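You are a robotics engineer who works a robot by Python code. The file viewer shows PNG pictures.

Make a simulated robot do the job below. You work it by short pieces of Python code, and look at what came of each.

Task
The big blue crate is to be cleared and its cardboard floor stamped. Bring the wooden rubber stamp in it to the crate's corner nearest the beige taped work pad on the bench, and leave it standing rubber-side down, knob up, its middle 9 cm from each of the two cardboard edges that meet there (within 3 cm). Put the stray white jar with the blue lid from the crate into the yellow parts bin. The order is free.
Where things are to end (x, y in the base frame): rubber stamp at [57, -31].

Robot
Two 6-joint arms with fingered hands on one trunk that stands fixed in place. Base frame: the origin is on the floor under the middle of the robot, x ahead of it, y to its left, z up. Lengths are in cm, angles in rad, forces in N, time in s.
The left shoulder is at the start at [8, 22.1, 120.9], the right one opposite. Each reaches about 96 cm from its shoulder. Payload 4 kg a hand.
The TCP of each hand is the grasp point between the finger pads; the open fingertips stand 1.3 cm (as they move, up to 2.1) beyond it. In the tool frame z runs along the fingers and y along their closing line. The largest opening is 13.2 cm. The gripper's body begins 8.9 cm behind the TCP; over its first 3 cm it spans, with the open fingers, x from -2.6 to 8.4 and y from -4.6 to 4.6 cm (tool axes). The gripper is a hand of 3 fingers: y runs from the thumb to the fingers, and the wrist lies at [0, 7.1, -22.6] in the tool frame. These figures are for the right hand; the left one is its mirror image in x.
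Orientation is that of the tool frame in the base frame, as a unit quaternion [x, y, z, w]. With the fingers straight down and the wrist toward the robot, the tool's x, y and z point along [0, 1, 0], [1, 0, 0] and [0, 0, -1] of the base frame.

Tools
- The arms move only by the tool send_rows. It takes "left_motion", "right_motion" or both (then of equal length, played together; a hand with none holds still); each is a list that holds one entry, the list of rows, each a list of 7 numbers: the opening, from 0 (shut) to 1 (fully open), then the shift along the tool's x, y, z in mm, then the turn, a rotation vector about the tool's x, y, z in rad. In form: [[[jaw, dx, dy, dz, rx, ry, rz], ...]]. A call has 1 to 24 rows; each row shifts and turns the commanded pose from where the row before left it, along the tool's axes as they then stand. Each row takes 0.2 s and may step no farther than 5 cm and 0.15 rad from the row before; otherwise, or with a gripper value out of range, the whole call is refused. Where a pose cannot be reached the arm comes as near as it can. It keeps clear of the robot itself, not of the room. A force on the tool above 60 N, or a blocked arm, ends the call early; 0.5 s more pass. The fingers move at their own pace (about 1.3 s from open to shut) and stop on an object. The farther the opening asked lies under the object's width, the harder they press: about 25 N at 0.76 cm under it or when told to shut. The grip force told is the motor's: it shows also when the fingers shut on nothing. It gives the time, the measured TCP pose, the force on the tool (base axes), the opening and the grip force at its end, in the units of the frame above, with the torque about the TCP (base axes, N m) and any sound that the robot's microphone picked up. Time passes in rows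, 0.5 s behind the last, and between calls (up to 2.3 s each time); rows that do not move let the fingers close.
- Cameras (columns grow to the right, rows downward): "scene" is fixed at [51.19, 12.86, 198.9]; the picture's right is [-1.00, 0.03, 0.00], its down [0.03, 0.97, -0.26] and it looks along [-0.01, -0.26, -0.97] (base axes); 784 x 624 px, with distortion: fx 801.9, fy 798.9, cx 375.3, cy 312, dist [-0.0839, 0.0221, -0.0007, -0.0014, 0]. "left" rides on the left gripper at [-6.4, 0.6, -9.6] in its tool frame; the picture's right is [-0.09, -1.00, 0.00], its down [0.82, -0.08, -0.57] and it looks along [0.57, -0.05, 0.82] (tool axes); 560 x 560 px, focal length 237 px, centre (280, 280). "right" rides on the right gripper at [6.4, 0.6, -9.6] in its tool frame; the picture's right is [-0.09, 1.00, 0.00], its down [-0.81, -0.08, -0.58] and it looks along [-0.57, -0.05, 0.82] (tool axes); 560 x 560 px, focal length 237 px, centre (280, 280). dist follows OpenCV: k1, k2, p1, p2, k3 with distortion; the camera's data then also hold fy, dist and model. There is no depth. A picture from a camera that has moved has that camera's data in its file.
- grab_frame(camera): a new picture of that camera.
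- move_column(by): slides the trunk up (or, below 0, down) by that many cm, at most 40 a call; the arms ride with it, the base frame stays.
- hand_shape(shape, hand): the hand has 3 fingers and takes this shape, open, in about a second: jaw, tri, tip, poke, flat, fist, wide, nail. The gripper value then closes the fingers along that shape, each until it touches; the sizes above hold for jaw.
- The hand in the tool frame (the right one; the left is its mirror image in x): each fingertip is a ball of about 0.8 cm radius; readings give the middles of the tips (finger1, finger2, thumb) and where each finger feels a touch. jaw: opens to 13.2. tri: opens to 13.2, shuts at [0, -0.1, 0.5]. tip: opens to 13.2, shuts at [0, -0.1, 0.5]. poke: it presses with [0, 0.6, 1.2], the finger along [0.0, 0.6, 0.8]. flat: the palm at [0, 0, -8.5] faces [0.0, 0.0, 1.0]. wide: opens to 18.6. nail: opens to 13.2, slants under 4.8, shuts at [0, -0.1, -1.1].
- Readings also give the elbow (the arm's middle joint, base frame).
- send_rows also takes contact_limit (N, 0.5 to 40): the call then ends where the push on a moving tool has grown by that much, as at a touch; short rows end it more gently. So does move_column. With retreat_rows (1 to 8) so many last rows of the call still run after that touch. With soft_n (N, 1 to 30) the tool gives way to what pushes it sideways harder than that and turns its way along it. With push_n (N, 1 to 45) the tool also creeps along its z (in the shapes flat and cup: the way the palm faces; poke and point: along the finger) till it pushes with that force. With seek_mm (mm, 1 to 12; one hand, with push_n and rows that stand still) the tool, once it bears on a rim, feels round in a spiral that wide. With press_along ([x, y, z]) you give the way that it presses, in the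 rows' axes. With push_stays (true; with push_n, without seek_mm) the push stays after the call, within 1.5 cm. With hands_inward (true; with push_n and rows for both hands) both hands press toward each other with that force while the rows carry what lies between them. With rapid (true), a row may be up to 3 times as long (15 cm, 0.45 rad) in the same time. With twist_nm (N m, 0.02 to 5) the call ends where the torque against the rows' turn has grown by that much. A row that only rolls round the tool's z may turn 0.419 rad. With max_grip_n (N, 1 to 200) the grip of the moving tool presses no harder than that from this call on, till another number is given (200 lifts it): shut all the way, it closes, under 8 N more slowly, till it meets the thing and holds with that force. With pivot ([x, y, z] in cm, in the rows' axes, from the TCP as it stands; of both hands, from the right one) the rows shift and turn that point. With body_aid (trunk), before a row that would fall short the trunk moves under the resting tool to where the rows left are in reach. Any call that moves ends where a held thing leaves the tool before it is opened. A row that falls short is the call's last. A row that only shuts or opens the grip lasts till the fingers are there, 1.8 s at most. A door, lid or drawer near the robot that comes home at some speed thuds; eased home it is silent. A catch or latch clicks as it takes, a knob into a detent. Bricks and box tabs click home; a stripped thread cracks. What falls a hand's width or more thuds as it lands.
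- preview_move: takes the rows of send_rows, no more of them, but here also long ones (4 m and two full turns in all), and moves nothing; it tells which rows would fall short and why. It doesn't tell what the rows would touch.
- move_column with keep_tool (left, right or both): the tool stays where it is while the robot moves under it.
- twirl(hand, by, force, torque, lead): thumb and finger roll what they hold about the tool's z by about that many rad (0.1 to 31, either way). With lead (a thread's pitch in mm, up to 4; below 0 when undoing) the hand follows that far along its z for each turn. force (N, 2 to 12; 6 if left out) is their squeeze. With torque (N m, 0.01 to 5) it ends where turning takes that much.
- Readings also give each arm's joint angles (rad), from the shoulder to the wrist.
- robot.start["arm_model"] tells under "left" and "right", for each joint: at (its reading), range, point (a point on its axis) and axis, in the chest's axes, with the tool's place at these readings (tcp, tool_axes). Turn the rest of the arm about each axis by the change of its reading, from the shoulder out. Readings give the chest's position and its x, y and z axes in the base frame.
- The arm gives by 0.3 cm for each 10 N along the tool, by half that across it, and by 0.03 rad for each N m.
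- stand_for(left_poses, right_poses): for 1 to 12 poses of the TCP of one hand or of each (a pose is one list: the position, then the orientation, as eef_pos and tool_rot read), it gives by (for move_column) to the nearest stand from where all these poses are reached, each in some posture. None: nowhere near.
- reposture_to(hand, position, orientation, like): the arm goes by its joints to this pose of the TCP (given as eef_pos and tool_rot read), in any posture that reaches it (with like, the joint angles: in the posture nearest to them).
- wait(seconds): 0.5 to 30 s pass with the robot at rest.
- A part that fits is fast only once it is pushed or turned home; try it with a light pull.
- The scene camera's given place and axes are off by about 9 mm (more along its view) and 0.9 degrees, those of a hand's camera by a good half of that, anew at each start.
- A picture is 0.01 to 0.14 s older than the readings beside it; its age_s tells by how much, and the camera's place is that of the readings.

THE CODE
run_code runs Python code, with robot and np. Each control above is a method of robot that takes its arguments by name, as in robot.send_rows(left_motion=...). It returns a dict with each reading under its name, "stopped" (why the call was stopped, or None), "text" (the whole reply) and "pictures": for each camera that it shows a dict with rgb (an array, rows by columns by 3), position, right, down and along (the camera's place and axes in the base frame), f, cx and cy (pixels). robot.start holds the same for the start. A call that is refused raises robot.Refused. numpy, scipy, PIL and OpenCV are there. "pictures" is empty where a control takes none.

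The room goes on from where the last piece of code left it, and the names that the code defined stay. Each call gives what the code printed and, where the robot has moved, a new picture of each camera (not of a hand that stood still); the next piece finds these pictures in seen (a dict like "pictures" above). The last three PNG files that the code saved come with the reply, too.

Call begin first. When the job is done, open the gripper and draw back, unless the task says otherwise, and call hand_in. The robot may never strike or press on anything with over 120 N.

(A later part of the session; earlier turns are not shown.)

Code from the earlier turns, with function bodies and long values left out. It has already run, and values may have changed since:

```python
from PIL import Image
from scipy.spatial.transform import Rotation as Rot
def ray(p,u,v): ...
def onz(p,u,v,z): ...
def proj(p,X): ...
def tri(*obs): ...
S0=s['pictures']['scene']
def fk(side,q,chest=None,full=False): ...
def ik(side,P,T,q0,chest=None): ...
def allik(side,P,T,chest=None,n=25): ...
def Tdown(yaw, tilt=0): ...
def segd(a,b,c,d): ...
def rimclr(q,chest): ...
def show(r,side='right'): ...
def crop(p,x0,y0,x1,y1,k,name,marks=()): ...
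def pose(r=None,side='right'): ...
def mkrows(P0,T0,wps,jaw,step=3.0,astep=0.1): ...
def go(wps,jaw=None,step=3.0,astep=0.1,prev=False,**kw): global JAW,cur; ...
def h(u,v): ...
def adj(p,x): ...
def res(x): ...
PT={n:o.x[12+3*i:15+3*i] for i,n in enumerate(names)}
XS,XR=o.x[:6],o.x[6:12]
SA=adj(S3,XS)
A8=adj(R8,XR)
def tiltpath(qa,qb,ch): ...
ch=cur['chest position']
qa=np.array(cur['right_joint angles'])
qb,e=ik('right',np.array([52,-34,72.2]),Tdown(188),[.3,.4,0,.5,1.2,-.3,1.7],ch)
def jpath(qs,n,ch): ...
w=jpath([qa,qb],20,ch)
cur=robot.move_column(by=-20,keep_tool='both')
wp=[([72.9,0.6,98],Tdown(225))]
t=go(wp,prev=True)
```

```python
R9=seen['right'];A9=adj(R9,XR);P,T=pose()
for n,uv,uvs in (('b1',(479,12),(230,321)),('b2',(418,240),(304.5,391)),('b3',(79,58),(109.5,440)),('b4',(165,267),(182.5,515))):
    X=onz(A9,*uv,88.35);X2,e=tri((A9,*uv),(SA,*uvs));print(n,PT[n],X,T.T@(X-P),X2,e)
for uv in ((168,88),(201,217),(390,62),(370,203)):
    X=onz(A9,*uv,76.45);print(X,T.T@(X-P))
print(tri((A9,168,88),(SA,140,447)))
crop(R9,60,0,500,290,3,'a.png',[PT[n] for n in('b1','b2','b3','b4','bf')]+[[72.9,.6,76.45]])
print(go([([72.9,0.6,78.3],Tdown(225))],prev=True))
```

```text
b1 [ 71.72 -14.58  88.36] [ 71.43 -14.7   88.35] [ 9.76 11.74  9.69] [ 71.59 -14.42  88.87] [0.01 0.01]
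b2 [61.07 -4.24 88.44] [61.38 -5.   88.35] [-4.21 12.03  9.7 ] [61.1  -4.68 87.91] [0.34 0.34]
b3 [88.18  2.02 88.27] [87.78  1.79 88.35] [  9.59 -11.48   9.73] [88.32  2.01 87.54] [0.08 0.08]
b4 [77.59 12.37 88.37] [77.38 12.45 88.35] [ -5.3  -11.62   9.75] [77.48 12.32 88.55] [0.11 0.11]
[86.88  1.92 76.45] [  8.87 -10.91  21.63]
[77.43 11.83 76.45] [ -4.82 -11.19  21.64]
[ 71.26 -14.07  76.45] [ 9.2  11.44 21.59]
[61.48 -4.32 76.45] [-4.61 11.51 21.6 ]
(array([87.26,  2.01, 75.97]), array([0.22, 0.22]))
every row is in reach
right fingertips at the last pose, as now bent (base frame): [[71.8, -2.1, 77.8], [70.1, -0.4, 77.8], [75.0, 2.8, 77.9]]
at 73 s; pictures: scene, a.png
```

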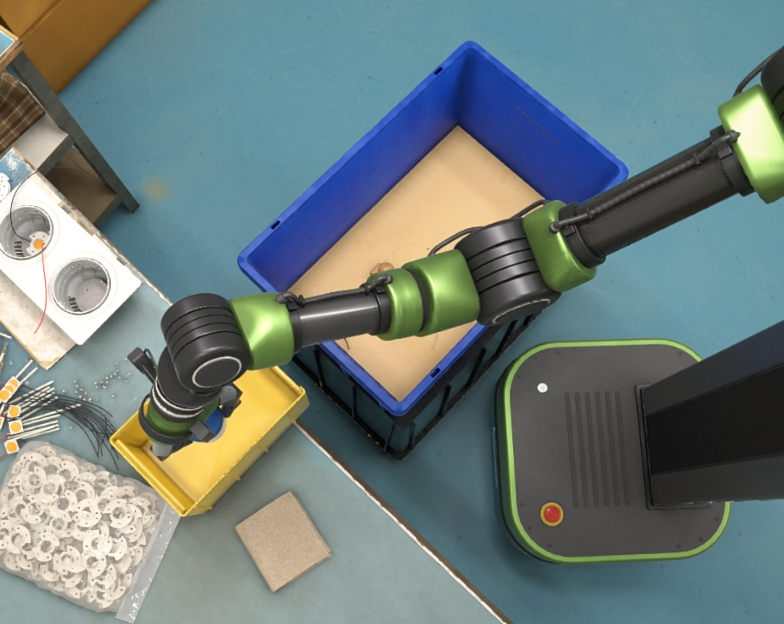

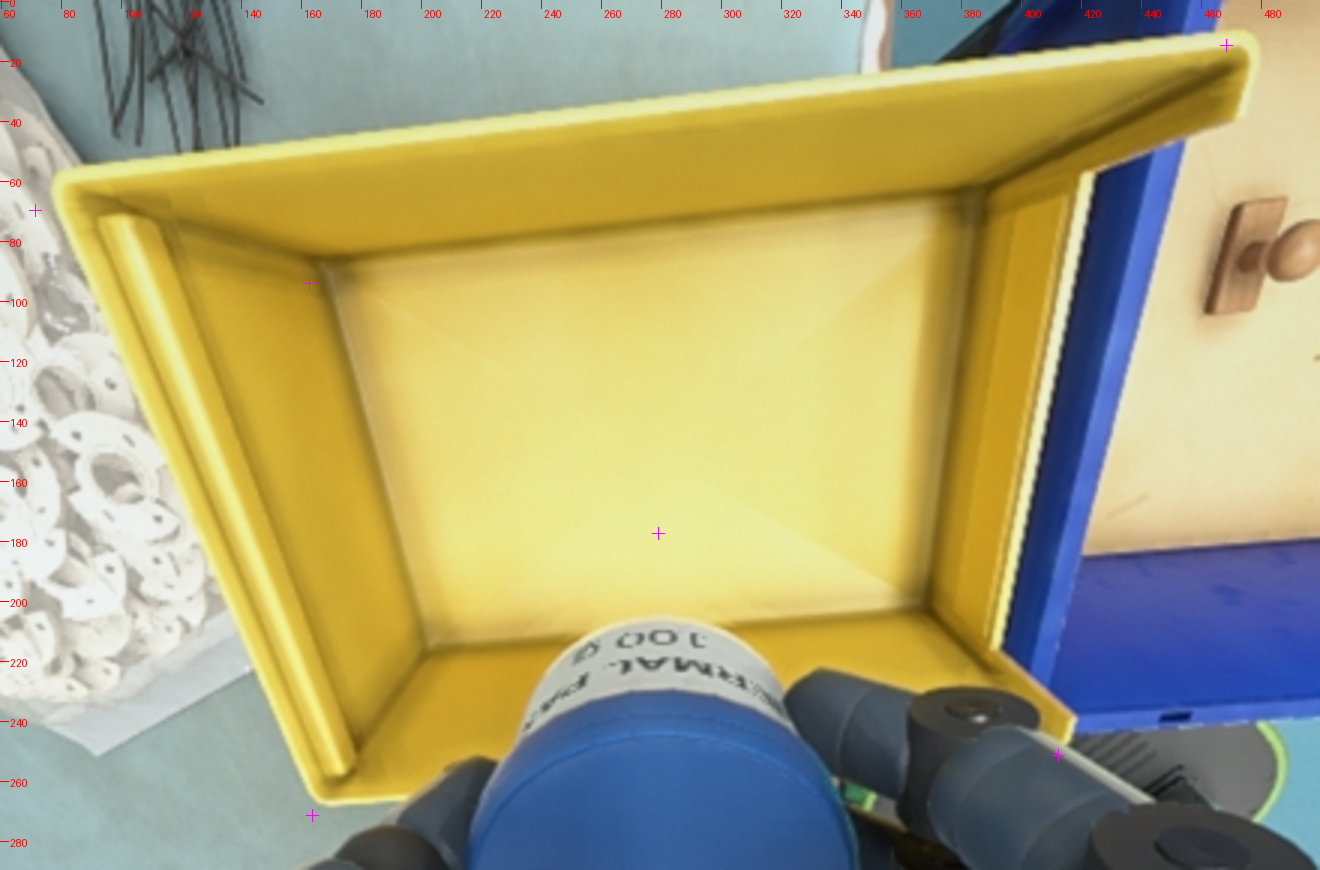

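```python
go([([72.45,0.9,96],Tdown(225)),([72.45,0.9,82],Tdown(225))],step=1.0,contact_limit=4)
if not cur['stopped']:
    go([([72.45,0.9,78.2],Tdown(225))],step=0.2,contact_limit=2.5)
cur=robot.wait(seconds=0.5);show(cur)
```

```text
stopped None
  eef_pos [72.48, 1.19, 81.98];  tool_rot [0.924, -0.383, 0.0, -0.003];  contact_force [-0.1, 0.4, -0.5];  torque [-0.01, 0.01, 0.0];  grip_width 4.14;  grasp_force 12.5;  joint angles [-0.297, 0.723, 0.0, 0.82, 0.387, -0.934, 2.52];  elbow [34.36, -13.65, 109.76];
  chest [0.46, 0.11, 135.05]
  > right_touch: [[0.84, 2.28, 0.46], [-0.83, 2.32, 0.56], [-0.14, -2.31, 0.49]]
stopped stopped in row 18 (right hand): the force on the tool changed by as much as was asked; the commanded pose now lies on the row's line, as far along as the tool got
  eef_pos [72.56, 0.99, 78.81];  tool_rot [0.924, -0.384, -0.004, 0.001];  contact_force [0.4, 0.1, -0.8];  torque [0.02, 0.05, -0.03];  grip_width 4.18;  grasp_force 11.9;  joint angles [-0.291, 0.764, 0.0, 0.654, 0.429, -0.833, 2.456];  elbow [35.65, -13.96, 110.62];
  chest [0.48, 0.11, 135.05]
  > right_touch: [[0.89, 2.26, 0.53], [-0.95, 2.29, 0.51], [-0.09, -2.33, 0.36]]
stopped None
  eef_pos [72.54, 1.01, 78.82];  tool_rot [0.924, -0.384, -0.004, 0.001];  contact_force [0.3, 0.7, -0.9];  torque [-0.03, -0.01, -0.02];  grip_width 4.15;  grasp_force 12.1;  joint angles [-0.291, 0.764, 0.0, 0.654, 0.429, -0.833, 2.456];  elbow [35.65, -13.96, 110.62];
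  chest [0.46, 0.12, 135.05]
  > right_touch: [[0.89, 2.3, 0.49], [-0.93, 2.32, 0.5], [-0.08, -2.27, 0.36]]
at 84 s; pictures: scene, right
```

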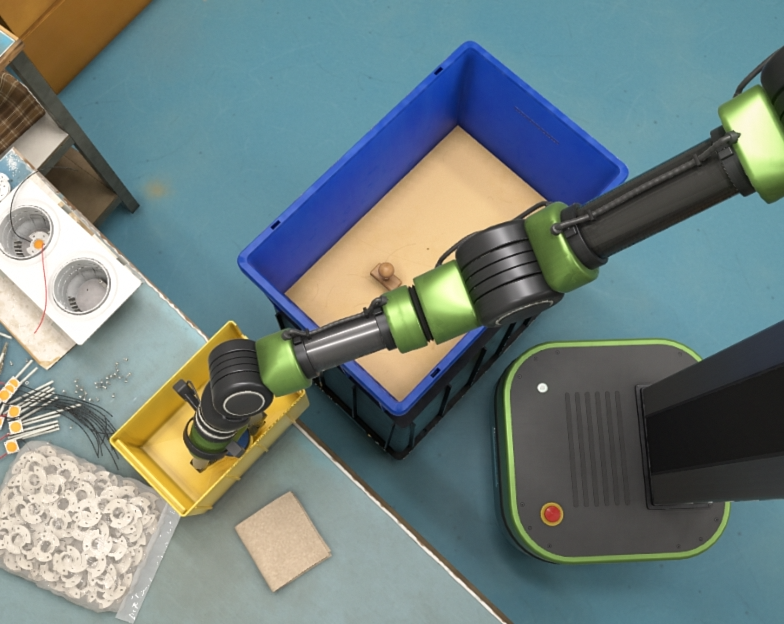

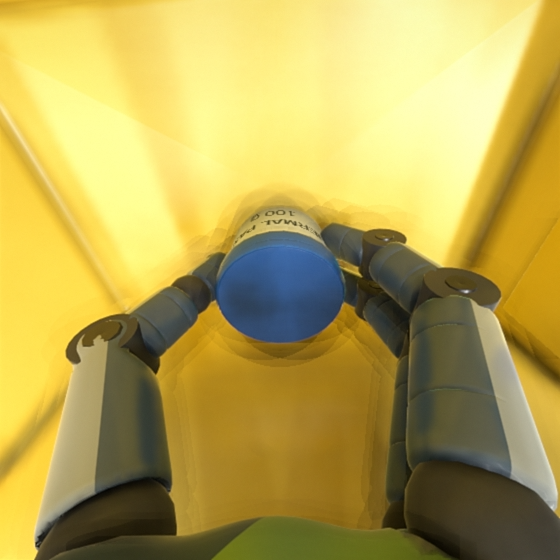

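```python
cur=robot.send_rows(right_motion=[[[0,0,0,1.0,0,0,0],[0,0,0,0,0,0,0],[0,0,0,0,0,0,0],[0,0,0,0,0,0,0]]]);show(cur);print(cur.get('right_mean force'))
cur=robot.send_rows(right_motion=[[[j,0,0,0,0,0,0] for j in (.36,.42,.48,.55,.55,.55)]]);JAW=.55;show(cur)
P,T=pose()
if cur['right_grip_width']>6.5:
    go([(P+[0,0,6],T)],step=0.7,contact_limit=4)
    if not cur['stopped']: go([([72.5,0.95,98],Tdown(225))],step=1.5)
```

```text
stopped None
  eef_pos [72.56, 0.94, 78.81];  tool_rot [0.924, -0.384, -0.004, 0.001];  contact_force [0.8, -0.6, 1.1];  torque [0.0, -0.01, 0.0];  grip_width 4.15;  grasp_force 12.2;  joint angles [-0.291, 0.764, 0.0, 0.653, 0.431, -0.831, 2.454];  elbow [35.53, -13.76, 110.76];
  chest [0.45, 0.11, 135.06]
  > right_touch: [[0.93, 2.29, 0.47], [-0.89, 2.31, 0.5], [-0.06, -2.28, 0.37]]
[-0.13, 0.17, 0.52]
stopped None
  eef_pos [72.47, 0.85, 78.81];  tool_rot [0.924, -0.384, -0.004, 0.001];  contact_force [0.2, 1.2, 0.7];  torque [0.0, -0.02, 0.0];  grip_width 7.12;  grasp_force 0.0;  joint angles [-0.291, 0.763, 0.0, 0.656, 0.431, -0.831, 2.456];  elbow [35.32, -13.98, 110.68];
  chest [0.45, 0.12, 135.05]
stopped None
  eef_pos [72.49, 0.95, 84.74];  tool_rot [0.924, -0.384, -0.004, 0.001];  contact_force [-0.6, 0.4, -0.4];  torque [0.06, -0.03, -0.01];  grip_width 7.12;  grasp_force 0.0;  joint angles [-0.291, 0.721, 0.0, 0.908, 0.368, -1.025, 2.557];  elbow [34.12, -14.26, 109.46];
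  chest [0.44, 0.12, 135.05]
stopped None
  eef_pos [72.31, 0.8, 98.44];  tool_rot [0.923, -0.384, 0.002, 0.003];  contact_force [0.1, -0.8, 0.6];  torque [0.0, 0.0, 0.01];  grip_width 7.12;  grasp_force 0.0;  joint angles [-0.293, 0.764, 0.0, 1.227, 0.309, -1.361, 2.683];  elbow [35.61, -13.76, 110.89];
  chest [0.44, 0.12, 135.05]
at 94 s; pictures: scene, right
```

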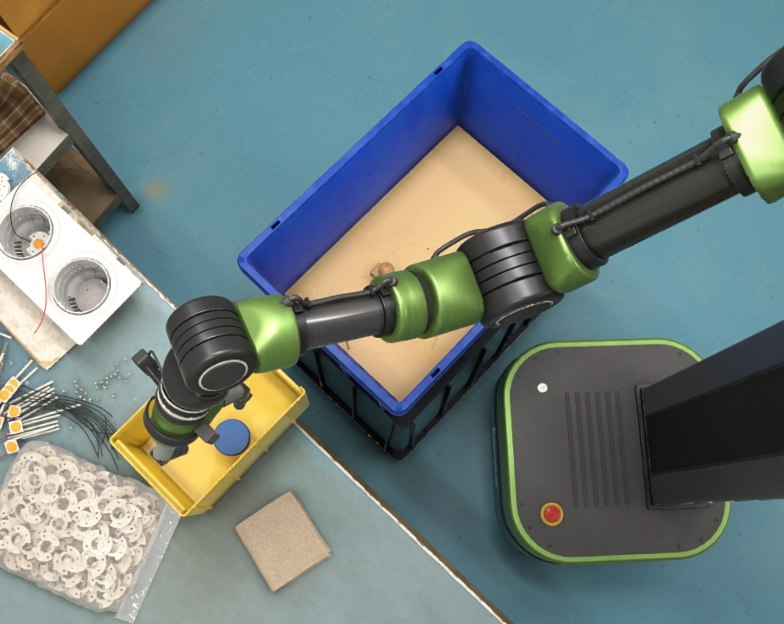

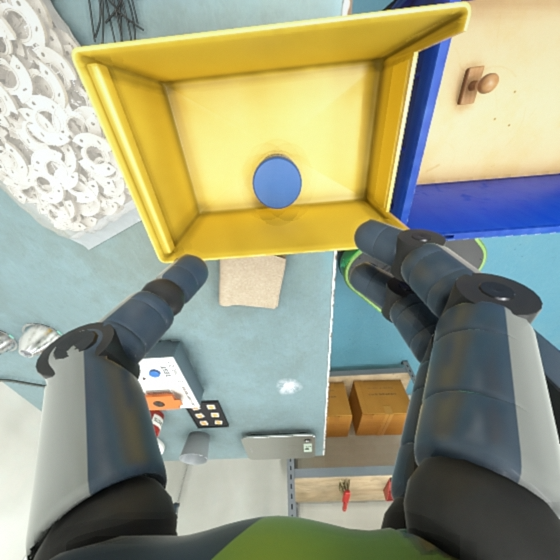

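```python
go([([52,-36,98],Tdown(210)),([48,-37,88],Tdown(200))],step=2.5)
ch=cur['chest position']
P=np.array([48,-36,88.]);T=Tdown(130)
qb,e=ik('right',P,T,[.3,0,0,1.5,2.6,1,.9],ch);print(qb,e,tiltpath(np.array(cur['right_joint angles']),qb,ch))
cur=robot.reposture_to(hand='right',position=P.tolist(),orientation=Rot.from_matrix(T).as_quat().tolist(),like=qb.tolist());show(cur)
```

```text
stopped None
  eef_pos [48.56, -37.21, 87.5];  tool_rot [0.822, -0.569, -0.002, -0.003];  contact_force [0.1, 0.3, -1.3];  torque [0.03, -0.02, 0.03];  grip_width 7.12;  grasp_force 0.0;  joint angles [0.485, 0.058, 0.0, 1.99, 0.508, -1.545, 2.417];  elbow [13.26, -24.87, 98.03];
  chest [0.32, 0.21, 135.06]
[0.24 0.02 0.   2.04 2.75 1.48 0.55] 6.3679597929509604e-12 (np.float64(78.0), array([ 48.  , -48.71,  87.76]), array([ 66.21, -34.36, 112.66]))
stopped None
  eef_pos [48.03, -36.01, 88.0];  tool_rot [-0.341, 0.94, -0.002, 0.001];  contact_force [-1.1, -0.9, 0.8];  torque [-0.03, 0.02, 0.02];  grip_width 7.14;  grasp_force 0.0;  joint angles [0.237, 0.014, 0.0, 2.054, 2.747, 1.478, 0.553];  elbow [12.1, -22.83, 97.64];
  chest [0.31, 0.23, 135.06]
at 104 s; pictures: scene, right
```

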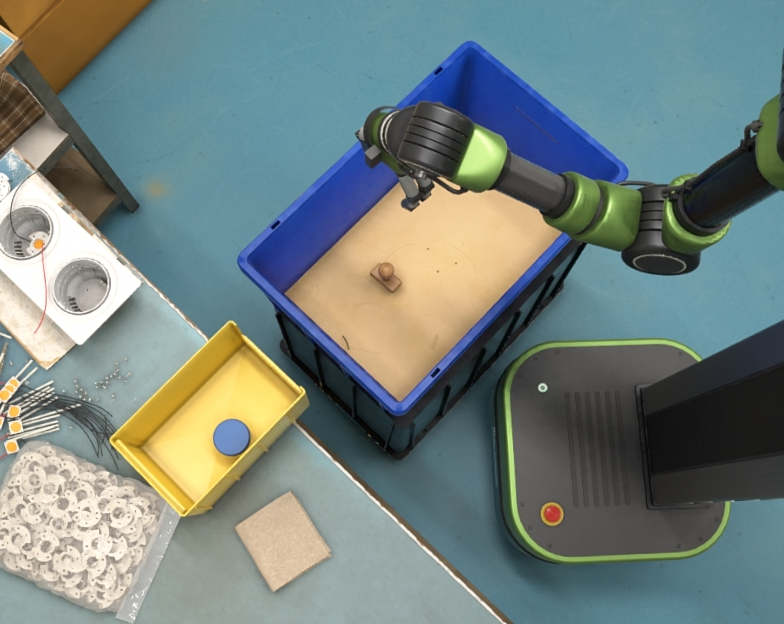

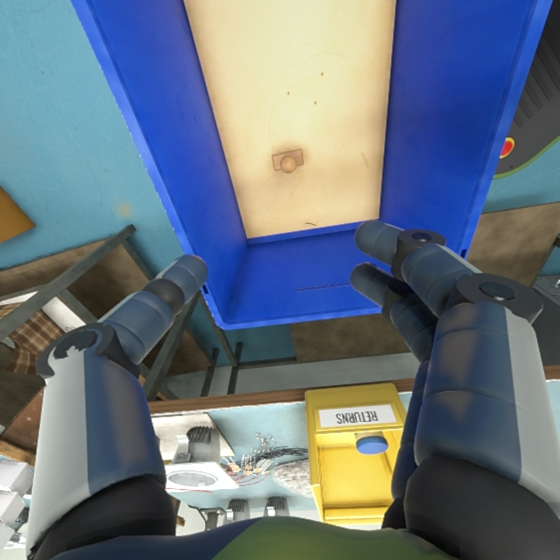

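```python
R10=seen['right'];A10=adj(R10,XR);S10=adj(seen['scene'],XS)
K,e=tri((S10,385.7,269.5),(A10,288.3,163.5),(A8,222.5,454));print(K,e)
cam=A8['position'];nrm=np.r_[(K-cam)[:2],0];nrm/=np.linalg.norm(nrm)
def onpl(u,v):
    o,d=ray(A8,u,v);return o+d*((K-o)@nrm)/(d@nrm)
for a,b in (((222,385),(244,385)),((221,410),(239,410)),((208,430),(245,432)),((198,450),(248,448)),((197,462),(246,462)),((217,484),(217,484))):
    A,B=onpl(*a),onpl(*b);print((A+B)/2,np.linalg.norm(A-B).round(2))
cur=robot.move_column(by=-9,contact_limit=8);show(cur);show(cur,'left')
wp=[([K[0]-1.5,K[1]-1.5,70],Tdown(133)),([K[0]-1,K[1]-1,58],Tdown(133))]
t=go(wp+[([K[0],K[1],48],Tdown(133)),([56.7,-31.1,48],Tdown(133))],prev=True);print(t)
ch=cur['chest position']
for P in ([K[0],K[1],48.8],[56.7,-31.1,48.8]):
    q,e=ik('right',np.array(P,float),Tdown(133),cur['right_joint angles'],ch);print(P,q,round(e,2),rimclr(q,ch))
if t.startswith('every'): go(wp,step=1.5)
```

```text
[ 48.69 -33.94  49.41] [0.14 0.15 0.07]
[ 48.74 -34.02  44.83] 1.72
[ 48.7  -33.96  46.75] 1.29
[ 48.7  -33.96  48.13] 2.49
[ 48.71 -33.97  49.19] 3.16
[ 48.7  -33.95  49.88] 2.99
[ 48.74 -34.02  50.95] 0.0
stopped None
  eef_pos [47.98, -36.1, 79.08];  tool_rot [-0.341, 0.94, -0.002, 0.001];  contact_force [-0.2, -0.4, -0.2];  torque [0.01, 0.02, 0.02];  grip_width 7.14;  grasp_force 0.1;  joint angles [0.237, 0.014, 0.0, 2.053, 2.747, 1.475, 0.555];  elbow [12.19, -23.18, 88.83];
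  chest [0.26, 0.1, 126.19]
stopped None
  eef_pos [53.21, 68.68, 87.0];  tool_rot [0.685, 0.685, 0.248, -0.004];  contact_force [-0.4, 1.0, 0.4];  torque [0.0, -0.03, 0.0];  grip_width 13.16;  grasp_force 0.0;  joint angles [0.716, 0.649, 0.0, 1.349, -0.529, -2.009, -0.817];  elbow [27.47, 39.2, 98.84];
  chest [0.26, 0.1, 126.19]
every row is in reach
right fingertips at the last pose, as now bent (base frame): [[52.7, -28.5, 47.4], [54.5, -26.9, 47.4], [59.7, -34.2, 47.5]]
[np.float64(48.69477838968992), np.float64(-33.93836284443582), 48.8] [0.19 0.09 0.   1.05 2.47 0.66 1.08] 0.0 ([np.float64(11.6), np.float64(15.9)], array([ 14.94, -23.36,  89.19]), array([ 43.87, -28.76,  71.36]))
[56.7, -31.1, 48.8] [0.09 0.37 0.   0.65 2.32 0.63 1.32] 0.0 ([np.float64(13.4), np.float64(13.1)], array([ 24.89, -23.56,  92.59]), array([ 51.87, -25.93,  71.36]))
stopped None
  eef_pos [47.74, -34.69, 57.99];  tool_rot [-0.365, 0.931, 0.001, -0.002];  contact_force [0.3, 0.5, 0.0];  torque [0.0, 0.0, -0.03];  grip_width 7.14;  grasp_force 0.0;  joint angles [0.213, -0.044, 0.0, 1.491, 2.656, 0.908, 0.805];  elbow [10.02, -22.65, 88.68];
  chest [0.24, 0.11, 126.19]
at 114 s; pictures: scene, right, left
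```

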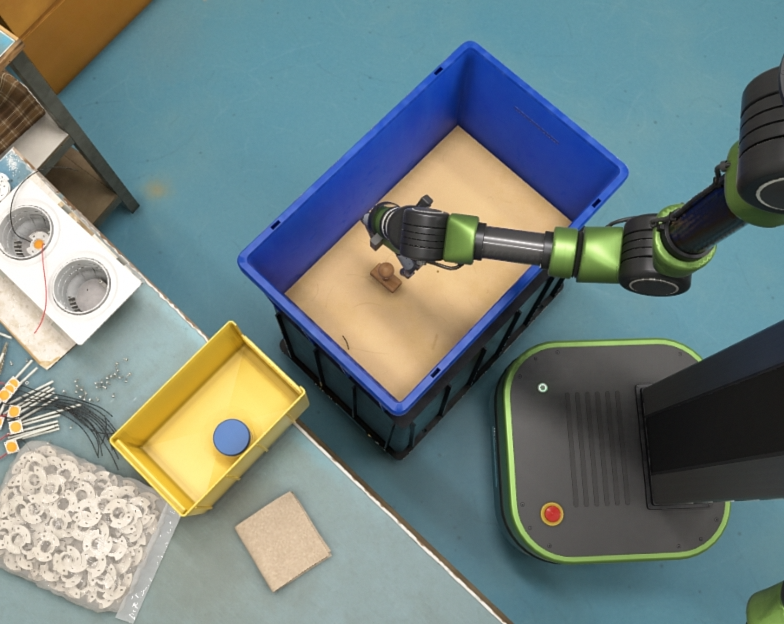

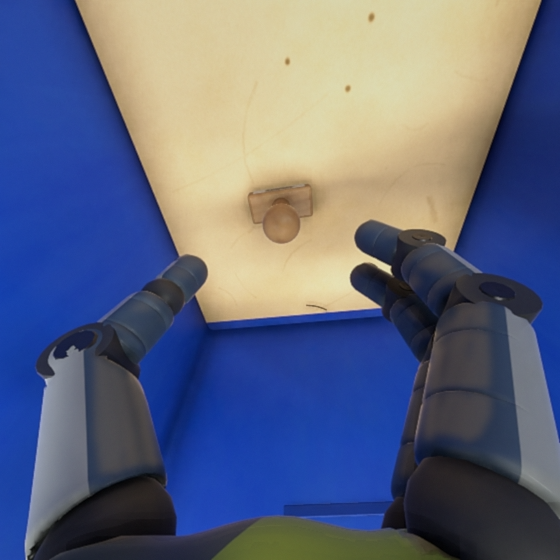

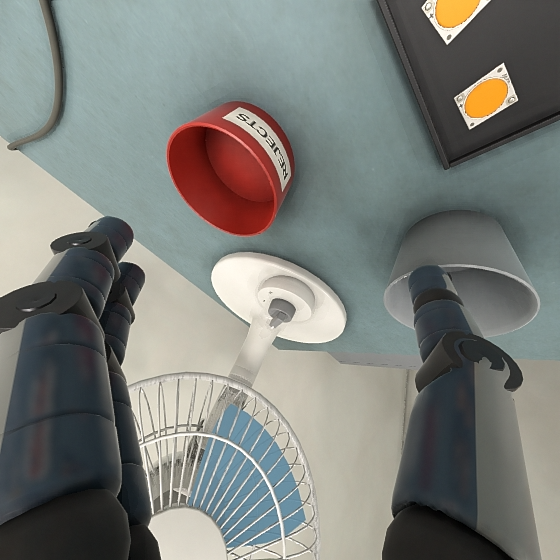

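```python
R11=seen['right'];A11=adj(R11,XR)
print(proj(A11,K),onz(A11,281.3,223.5,49.3))
crop(R11,230,40,390,260,5,'a.png',[K])
go([([K[0],K[1],55],Tdown(133)),([K[0],K[1],49.3],Tdown(133))],step=0.6,contact_limit=3)
cur=robot.wait(seconds=0.5)
```

```text
[281.07 224.78] [ 48.63 -33.96  49.3 ]
stopped None
  eef_pos [48.59, -34.04, 49.23];  tool_rot [-0.369, 0.929, -0.002, 0.0];  contact_force [-0.3, 0.1, 0.0];  torque [0.01, -0.02, 0.02];  grip_width 7.14;  grasp_force 0.0;  joint angles [0.19, 0.072, 0.0, 1.086, 2.487, 0.665, 1.049];  elbow [14.22, -23.27, 89.19];
  chest [0.26, 0.1, 126.19]
at 119 s; pictures: scene, right, a.png
```

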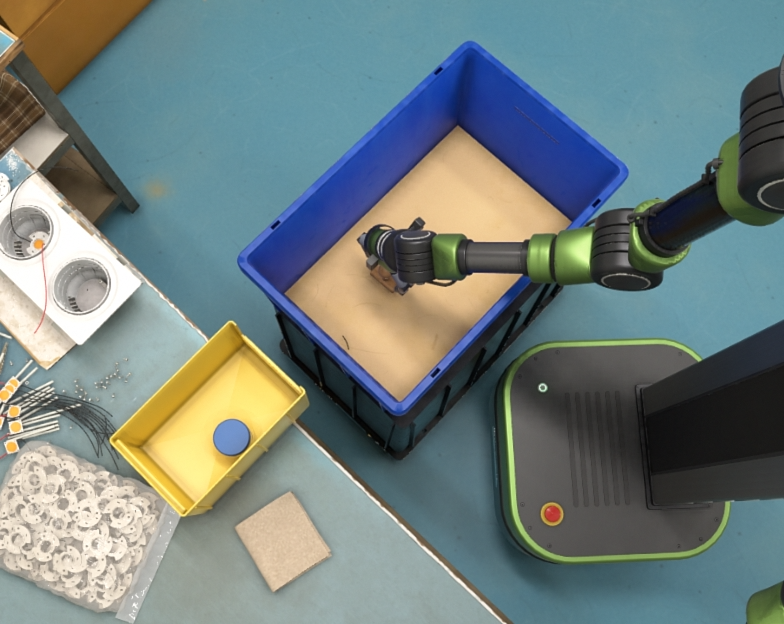

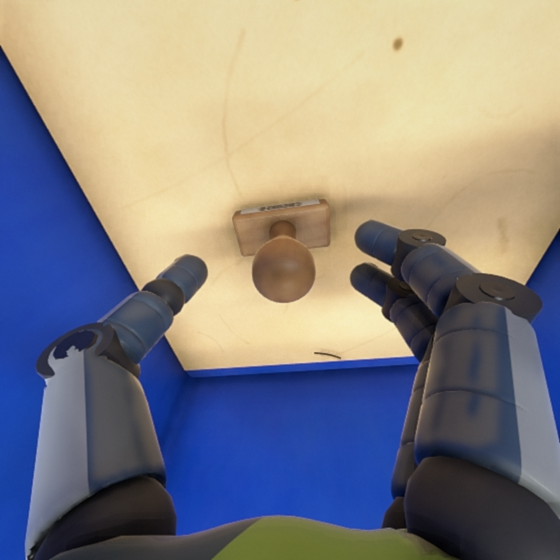

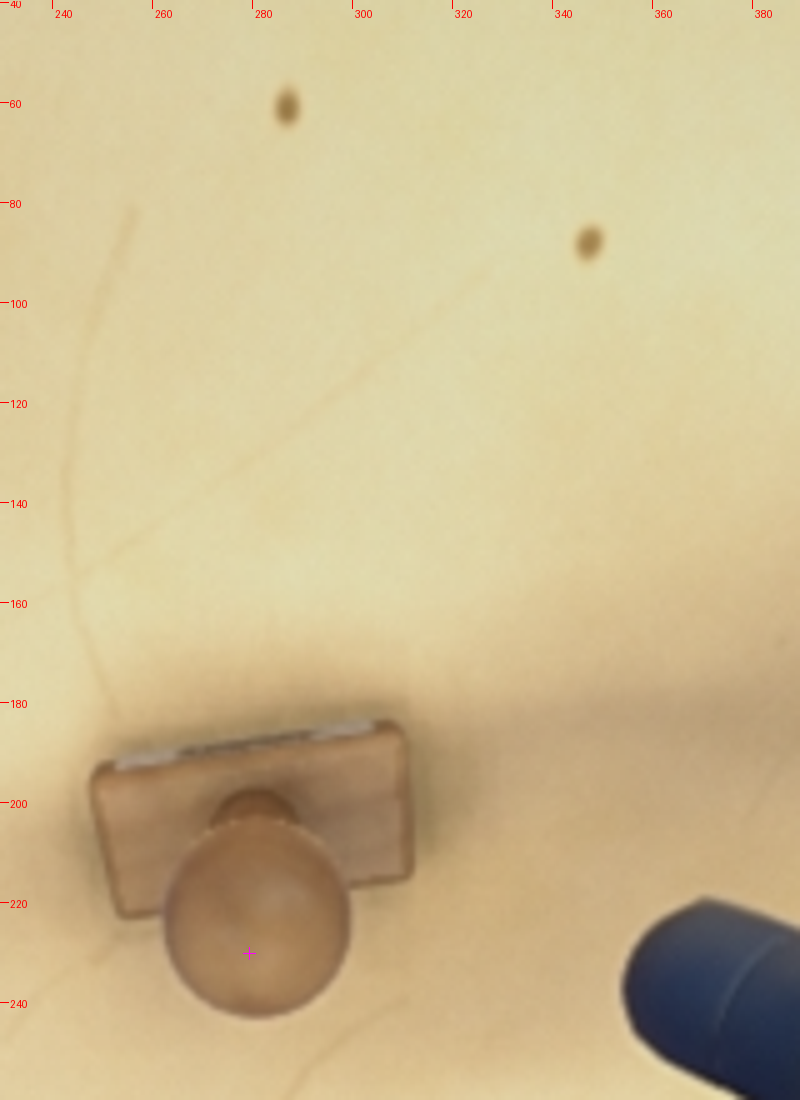

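```python
cur=robot.send_rows(right_motion=[[[0,0,0,0,0,0,0]]*6],max_grip_n=7);JAW=0
print('\n'.join(l for l in cur['text'].split('\n') if not l.startswith('left')))
if 1<cur['right_grip_width']<3.6 and cur['right_grasp_force']>4:
    P,T=pose();ZG=P[2]
    go([(P+[0,0,2.5],T)],step=0.4)
    cur=robot.wait(seconds=0.7);show(cur)
```

```text
time: 121.7
right_eef_pos: [48.6, -34.03, 49.23]
right_tool_rot: [-0.369, 0.929, -0.002, 0.0]
right_contact_force: [-0.5, 0.0, 1.4]
right_mean force: [-0.08, 0.15, -0.1]
right_torque: [0.05, 0.01, 0.03]
right_grip_width: 2.43
right_grasp_force: 5.2
right_shape: jaw
right_fingertips: [[1.15, 2.01, 0.56], [-1.21, 2.18, 0.47], [0.01, -2.06, 0.4]]
right_touch: [[0.83, 1.38, 0.42], [-0.91, 1.6, 0.43], [-0.1, -1.41, 0.35]]
right_joint angles: [0.19, 0.072, 0.0, 1.084, 2.487, 0.665, 1.049]
right_elbow: [14.31, -23.28, 89.12]
right joints allow a turn about the tool's z of: [1.745, -0.349]
trunk travel left (down, up): [-51.3, 32.7]
chest position: [0.26, 0.1, 126.19]
chest axes: [[1.0, 0.0, -0.0024], [0.0, 1.0, -0.0009], [0.0024, 0.0009, 1.0]]
stopped None
  eef_pos [48.67, -33.96, 51.81];  tool_rot [-0.369, 0.929, -0.002, 0.0];  contact_force [-1.0, 0.6, -0.9];  torque [0.01, -0.02, 0.0];  grip_width 2.49;  grasp_force 6.3;  joint angles [0.19, 0.03, 0.0, 1.22, 2.552, 0.74, 0.965];  elbow [12.96, -22.88, 88.82];
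  chest [0.25, 0.1, 126.19]
  > right_touch: [[0.73, 1.33, 0.35], [-0.92, 1.63, 0.35], [-0.14, -1.45, 0.42]]
stopped None
  eef_pos [48.66, -33.96, 51.81];  tool_rot [-0.369, 0.929, -0.002, 0.0];  contact_force [0.8, 0.1, -0.3];  torque [0.01, 0.0, 0.02];  grip_width 2.49;  grasp_force 6.0;  joint angles [0.19, 0.03, 0.0, 1.22, 2.552, 0.74, 0.963];  elbow [12.96, -22.88, 88.82];
  chest [0.26, 0.1, 126.19]
  > right_touch: [[0.77, 1.39, 0.19], [-0.91, 1.67, 0.17], [-0.14, -1.48, 0.41]]
at 124 s; pictures: scene, right
```

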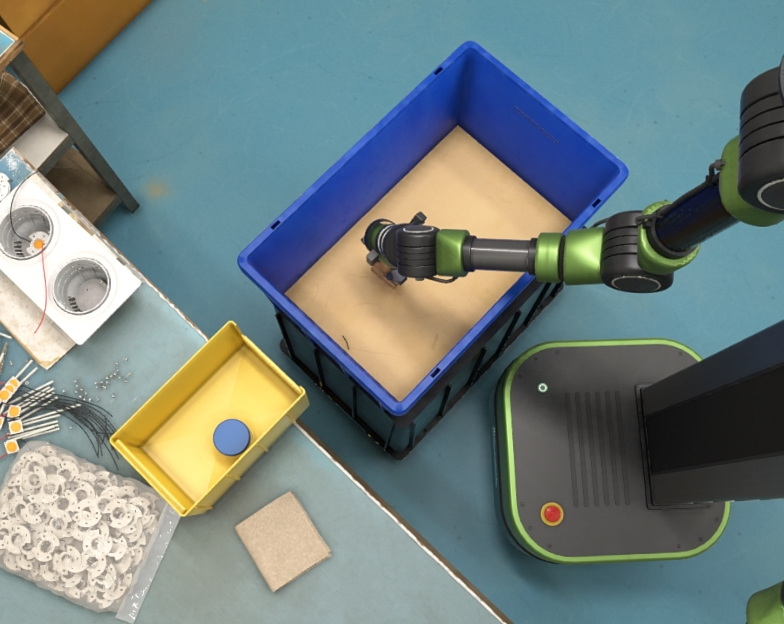

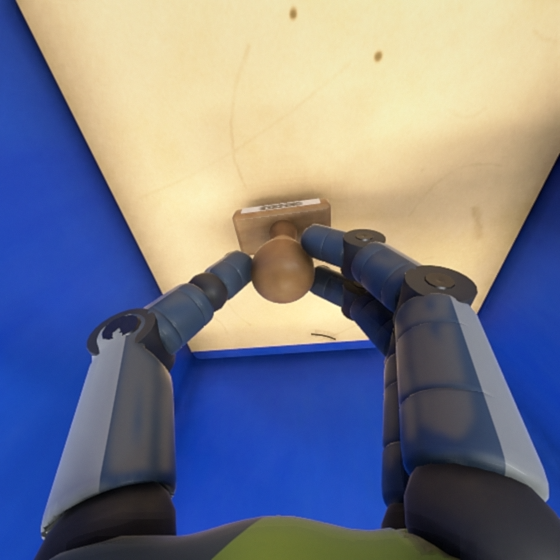

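```python
R12=seen['right'];A12=adj(R12,XR)
c=onz(A12,192,352,42.85);e1=onz(A12,365,340.5,42.85);e2=onz(A12,14,0,42.85)
d1=(e1-c)/np.linalg.norm(e1-c);d2=(e2-c)/np.linalg.norm(e2-c)
print(c,d1,d2,c+9*d1+9*d2)
P,T=pose()
go([([56.65,-31.15,P[2]],T)],step=0.7,contact_limit=4)
if not cur['stopped']:
    go([([56.65,-31.15,ZG-0.6],T)],step=0.15,contact_limit=2.0)
cur=robot.wait(seconds=0.7);show(cur);print(cur.get('right_mean force'))
```

```text
[ 69.37 -31.38  42.85] [-0.7   0.71  0.  ] [-0.71 -0.71  0.  ] [ 56.7  -31.35  42.85]
stopped None
  eef_pos [56.46, -31.12, 51.77];  tool_rot [-0.369, 0.929, -0.002, 0.0];  contact_force [0.5, -0.2, 0.0];  torque [0.01, 0.01, 0.01];  grip_width 2.49;  grasp_force 5.9;  joint angles [0.091, 0.267, 0.0, 0.909, 2.456, 0.737, 1.141];  elbow [21.52, -23.22, 91.05];
  chest [0.3, 0.11, 126.19]
  > right_touch: [[0.75, 1.29, 0.31], [-0.94, 1.63, 0.25], [-0.06, -1.4, 0.41]]
stopped stopped in row 20 (right hand): the force on the tool changed by as much as was asked; the commanded pose now lies on the row's line, as far along as the tool got
  eef_pos [56.88, -31.11, 49.25];  tool_rot [-0.369, 0.929, -0.002, 0.0];  contact_force [-0.1, -0.1, 0.7];  torque [0.02, 0.01, -0.01];  grip_width 2.46;  grasp_force 6.4;  joint angles [0.091, 0.349, 0.0, 0.695, 2.346, 0.639, 1.281];  elbow [24.16, -23.62, 92.22];
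  chest [0.3, 0.11, 126.19]
  > right_touch: [[0.84, 1.45, 0.32], [-0.91, 1.66, 0.33], [-0.08, -1.36, 0.33]]
stopped None
  eef_pos [56.88, -31.04, 49.2];  tool_rot [-0.369, 0.929, -0.002, 0.0];  contact_force [-0.2, 0.8, 0.1];  torque [0.02, 0.01, 0.02];  grip_width 2.42;  grasp_force 6.7;  joint angles [0.089, 0.349, 0.0, 0.698, 2.347, 0.641, 1.281];  elbow [24.34, -23.37, 92.26];
  chest [0.3, 0.11, 126.19]
  > right_touch: [[0.82, 1.45, 0.24], [-0.94, 1.58, 0.45], [-0.1, -1.28, 0.41]]
[0.2, -0.18, -0.22]
at 133 s; pictures: scene, right
```

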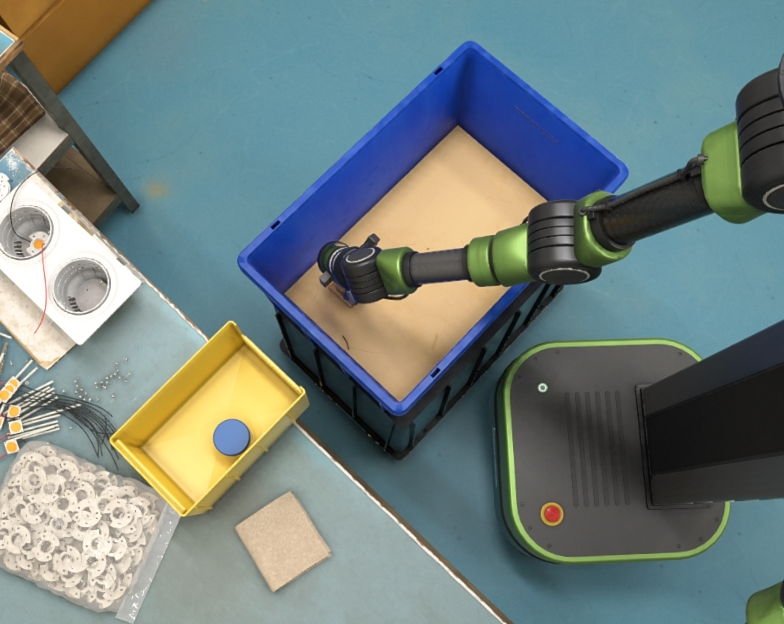

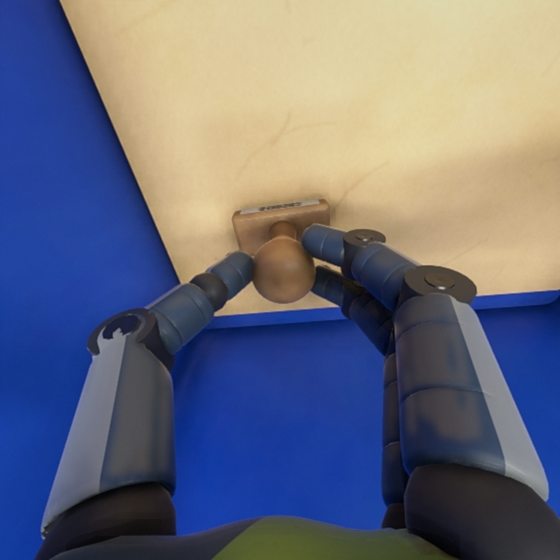

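```python
Z=[0,0,0,0,0,0,0]
cur=robot.send_rows(right_motion=[[[0,0,0,.7,0,0,0],[0,0,0,.7,0,0,0],Z,Z,Z,Z]]);show(cur);print(cur.get('right_mean force'))
cur=robot.send_rows(right_motion=[[[0,0,0,-.8,0,0,0],Z,Z,Z]]);print(cur.get('right_mean force'))
cur=robot.send_rows(right_motion=[[[j,0,0,0,0,0,0] for j in (.2,.24,.3,.36,.42,.42,.42)]]);JAW=.42;show(cur)
P,T=pose()
if cur['right_grip_width']>4.8:
    go([(P+[0,0,6],T)],step=0.6,contact_limit=3)
    if not cur['stopped']: go([(P+[-3,-1,13],T)],step=1.0)
    cur=robot.wait(seconds=0.5)
```

```text
stopped None
  eef_pos [57.03, -31.1, 49.17];  tool_rot [-0.369, 0.929, -0.002, 0.0];  contact_force [0.2, 1.0, 1.8];  torque [0.0, -0.05, 0.0];  grip_width 2.44;  grasp_force 7.2;  joint angles [0.091, 0.353, 0.0, 0.688, 2.342, 0.637, 1.288];  elbow [24.4, -23.71, 92.53];
  chest [0.28, 0.12, 126.19]
  > right_touch: [[0.8, 1.38, 0.3], [-0.87, 1.64, 0.26], [-0.16, -1.35, 0.32]]
[-0.08, -0.69, 2.48]
[-0.27, -0.14, 2.02]
stopped None
  eef_pos [56.98, -31.16, 48.95];  tool_rot [-0.369, 0.929, -0.002, 0.0];  contact_force [-0.7, -0.8, -0.5];  torque [-0.01, 0.0, -0.02];  grip_width 5.46;  grasp_force 0.0;  joint angles [0.091, 0.353, 0.0, 0.684, 2.34, 0.635, 1.29];  elbow [24.6, -23.67, 92.5];
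  chest [0.3, 0.11, 126.19]
stopped None
  eef_pos [56.85, -30.96, 54.93];  tool_rot [-0.369, 0.929, -0.002, 0.0];  contact_force [-0.1, 0.4, 0.0];  torque [0.0, -0.01, -0.01];  grip_width 5.46;  grasp_force 0.0;  joint angles [0.089, 0.223, 0.0, 1.075, 2.529, 0.836, 1.038];  elbow [19.86, -23.09, 90.46];
  chest [0.29, 0.11, 126.19]
stopped None
  eef_pos [53.97, -32.5, 61.81];  tool_rot [-0.369, 0.929, -0.002, 0.0];  contact_force [0.2, 0.0, -0.4];  torque [-0.01, 0.0, -0.02];  grip_width 5.46;  grasp_force 0.0;  joint angles [0.127, 0.091, 0.0, 1.454, 2.644, 1.026, 0.836];  elbow [14.83, -22.88, 89.44];
  chest [0.27, 0.11, 126.19]
at 144 s; pictures: scene, right
```

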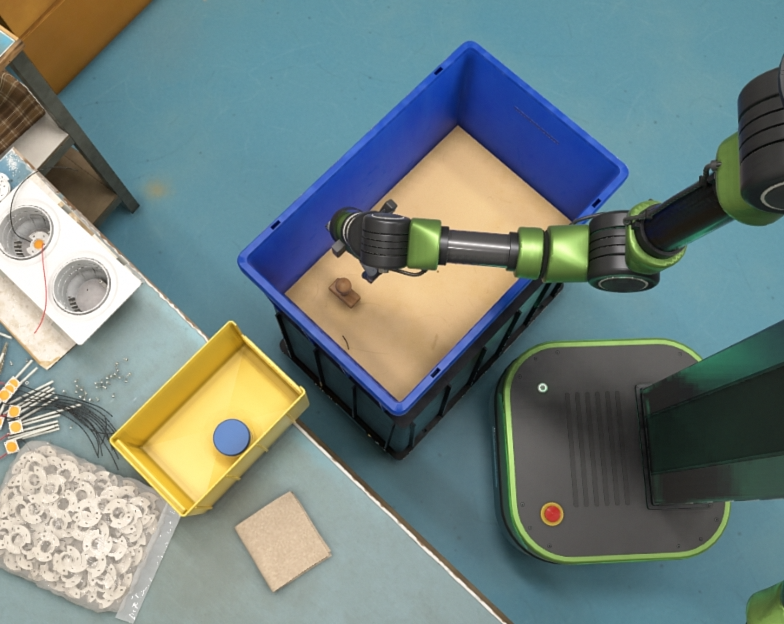

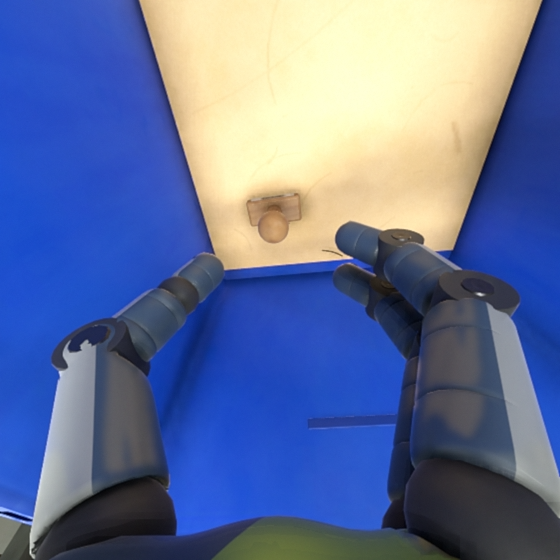

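```python
R13=seen['right'];A13=adj(R13,XR);S13=adj(seen['scene'],XS)
M=np.mean([onz(A13,u,v,44.4) for u,v in ((247,203),(299.5,195.5),(300.5,218.5),(252,225.5))],axis=0)
a1,a2=onz(A13,139,0,42.85),onz(A13,215,254,42.85);b1,b2=onz(A13,226,270.5,42.85),onz(A13,335,259.8,42.85)
def dl(X,a,b):
    d=(b-a)[:2];d/=np.linalg.norm(d);r=(X-a)[:2];return abs(d[0]*r[1]-d[1]*r[0])
print('stamp middle',M,'edges',dl(M,a1,a2),dl(M,b1,b2),'knob',onz(A13,273.2,228,49.3),onz(S13,343,286,49.3))
go([([50,-34,76],Tdown(130)),([50,-40,88],Tdown(125))],step=1.5)
cur=robot.send_rows(right_motion=[[[1,0,0,0,0,0,0]]*4],max_grip_n=200);JAW=1
cur=robot.wait(seconds=3);show(cur)
SF=robot.grab_frame(camera='scene')['pictures']['scene']
d=np.abs(SF['rgb'].astype(int)-S0['rgb'].astype(int)).max(2)
Image.fromarray(np.clip(d*3,0,255).astype(np.uint8)).save('a.png')
crop(SF,200,230,400,470,4,'b.png')
```

```text
stamp middle [ 56.95 -30.98  44.4 ] edges 8.957746666378522 8.41516300478881 knob [ 57.   -31.02  49.3 ] [ 57.17 -30.73  49.3 ]
stopped None
  eef_pos [50.08, -40.13, 88.29];  tool_rot [-0.301, 0.954, 0.004, 0.001];  contact_force [0.3, -0.7, -0.3];  torque [0.0, 0.0, 0.01];  grip_width 5.46;  grasp_force 0.1;  joint angles [0.321, 0.225, 0.0, 2.091, 2.752, 1.71, 0.464];  elbow [19.47, -25.97, 90.45];
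  chest [0.27, 0.08, 126.19]
stopped None
  eef_pos [50.09, -40.13, 88.28];  tool_rot [-0.301, 0.954, 0.004, 0.001];  contact_force [0.0, 0.0, 0.0];  torque [-0.01, 0.0, 0.0];  grip_width 13.16;  grasp_force 0.0;  joint angles [0.321, 0.225, 0.0, 2.091, 2.751, 1.71, 0.466];  elbow [19.47, -25.97, 90.45];
  chest [0.28, 0.08, 126.19]
at 153 s; pictures: scene, right, a.png, b.png
```

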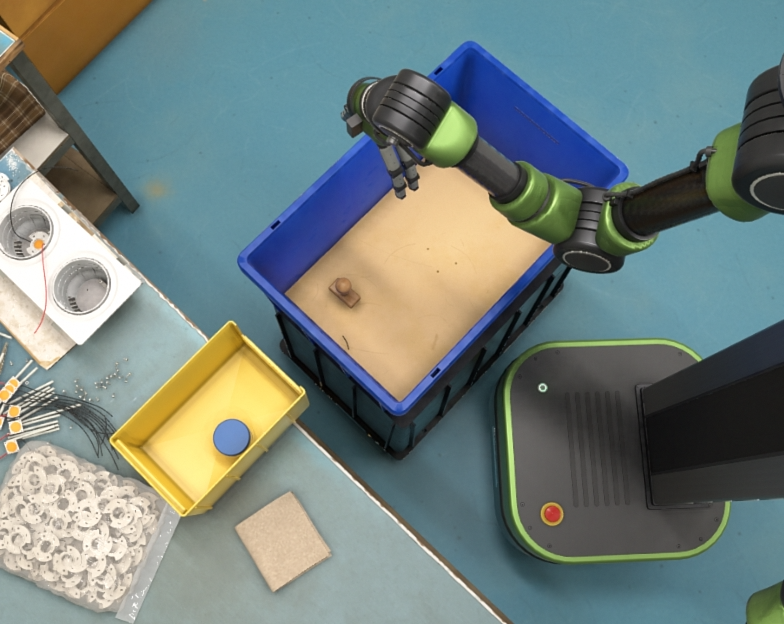

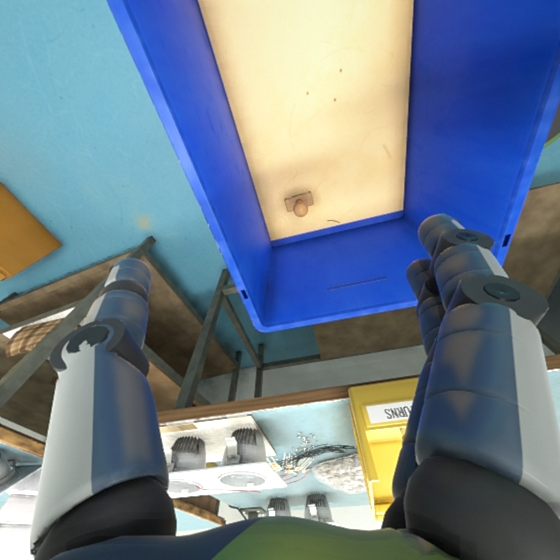

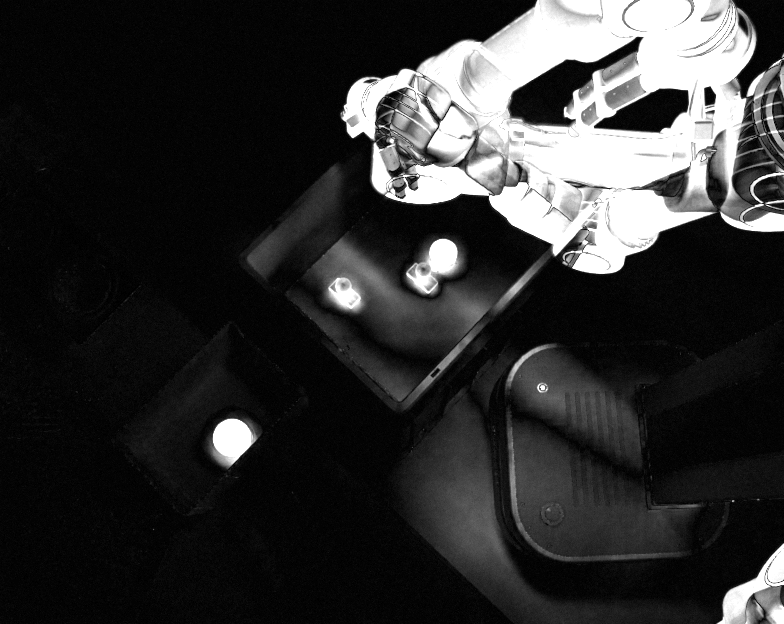

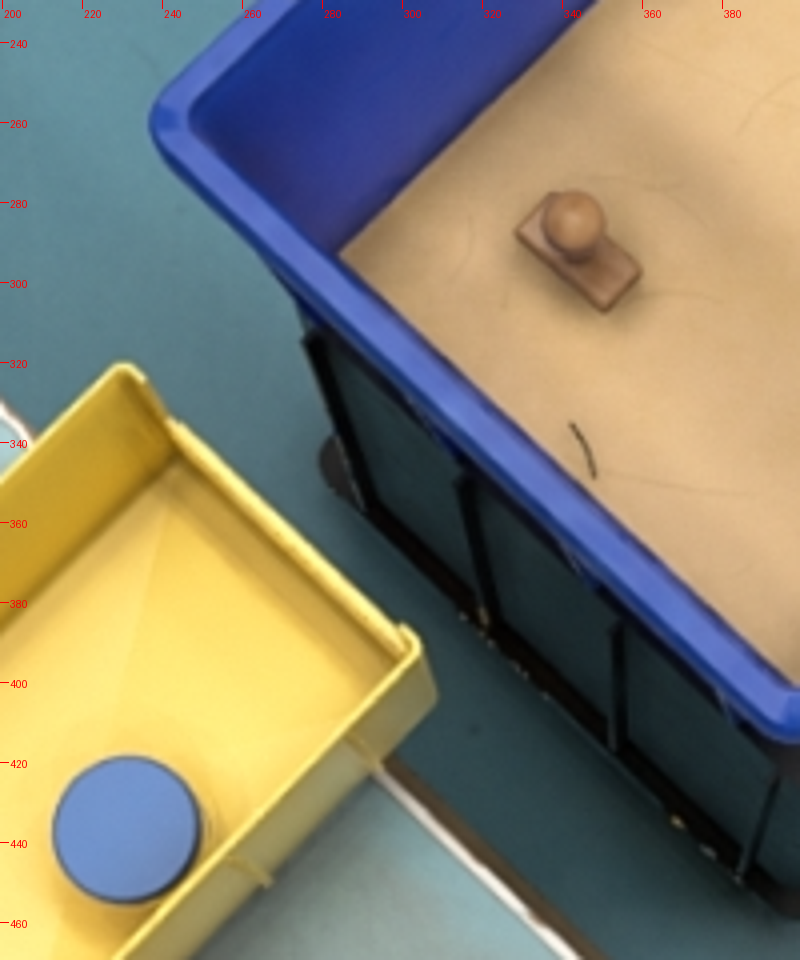

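Request:
hand_in()

```text
Handed in.
```

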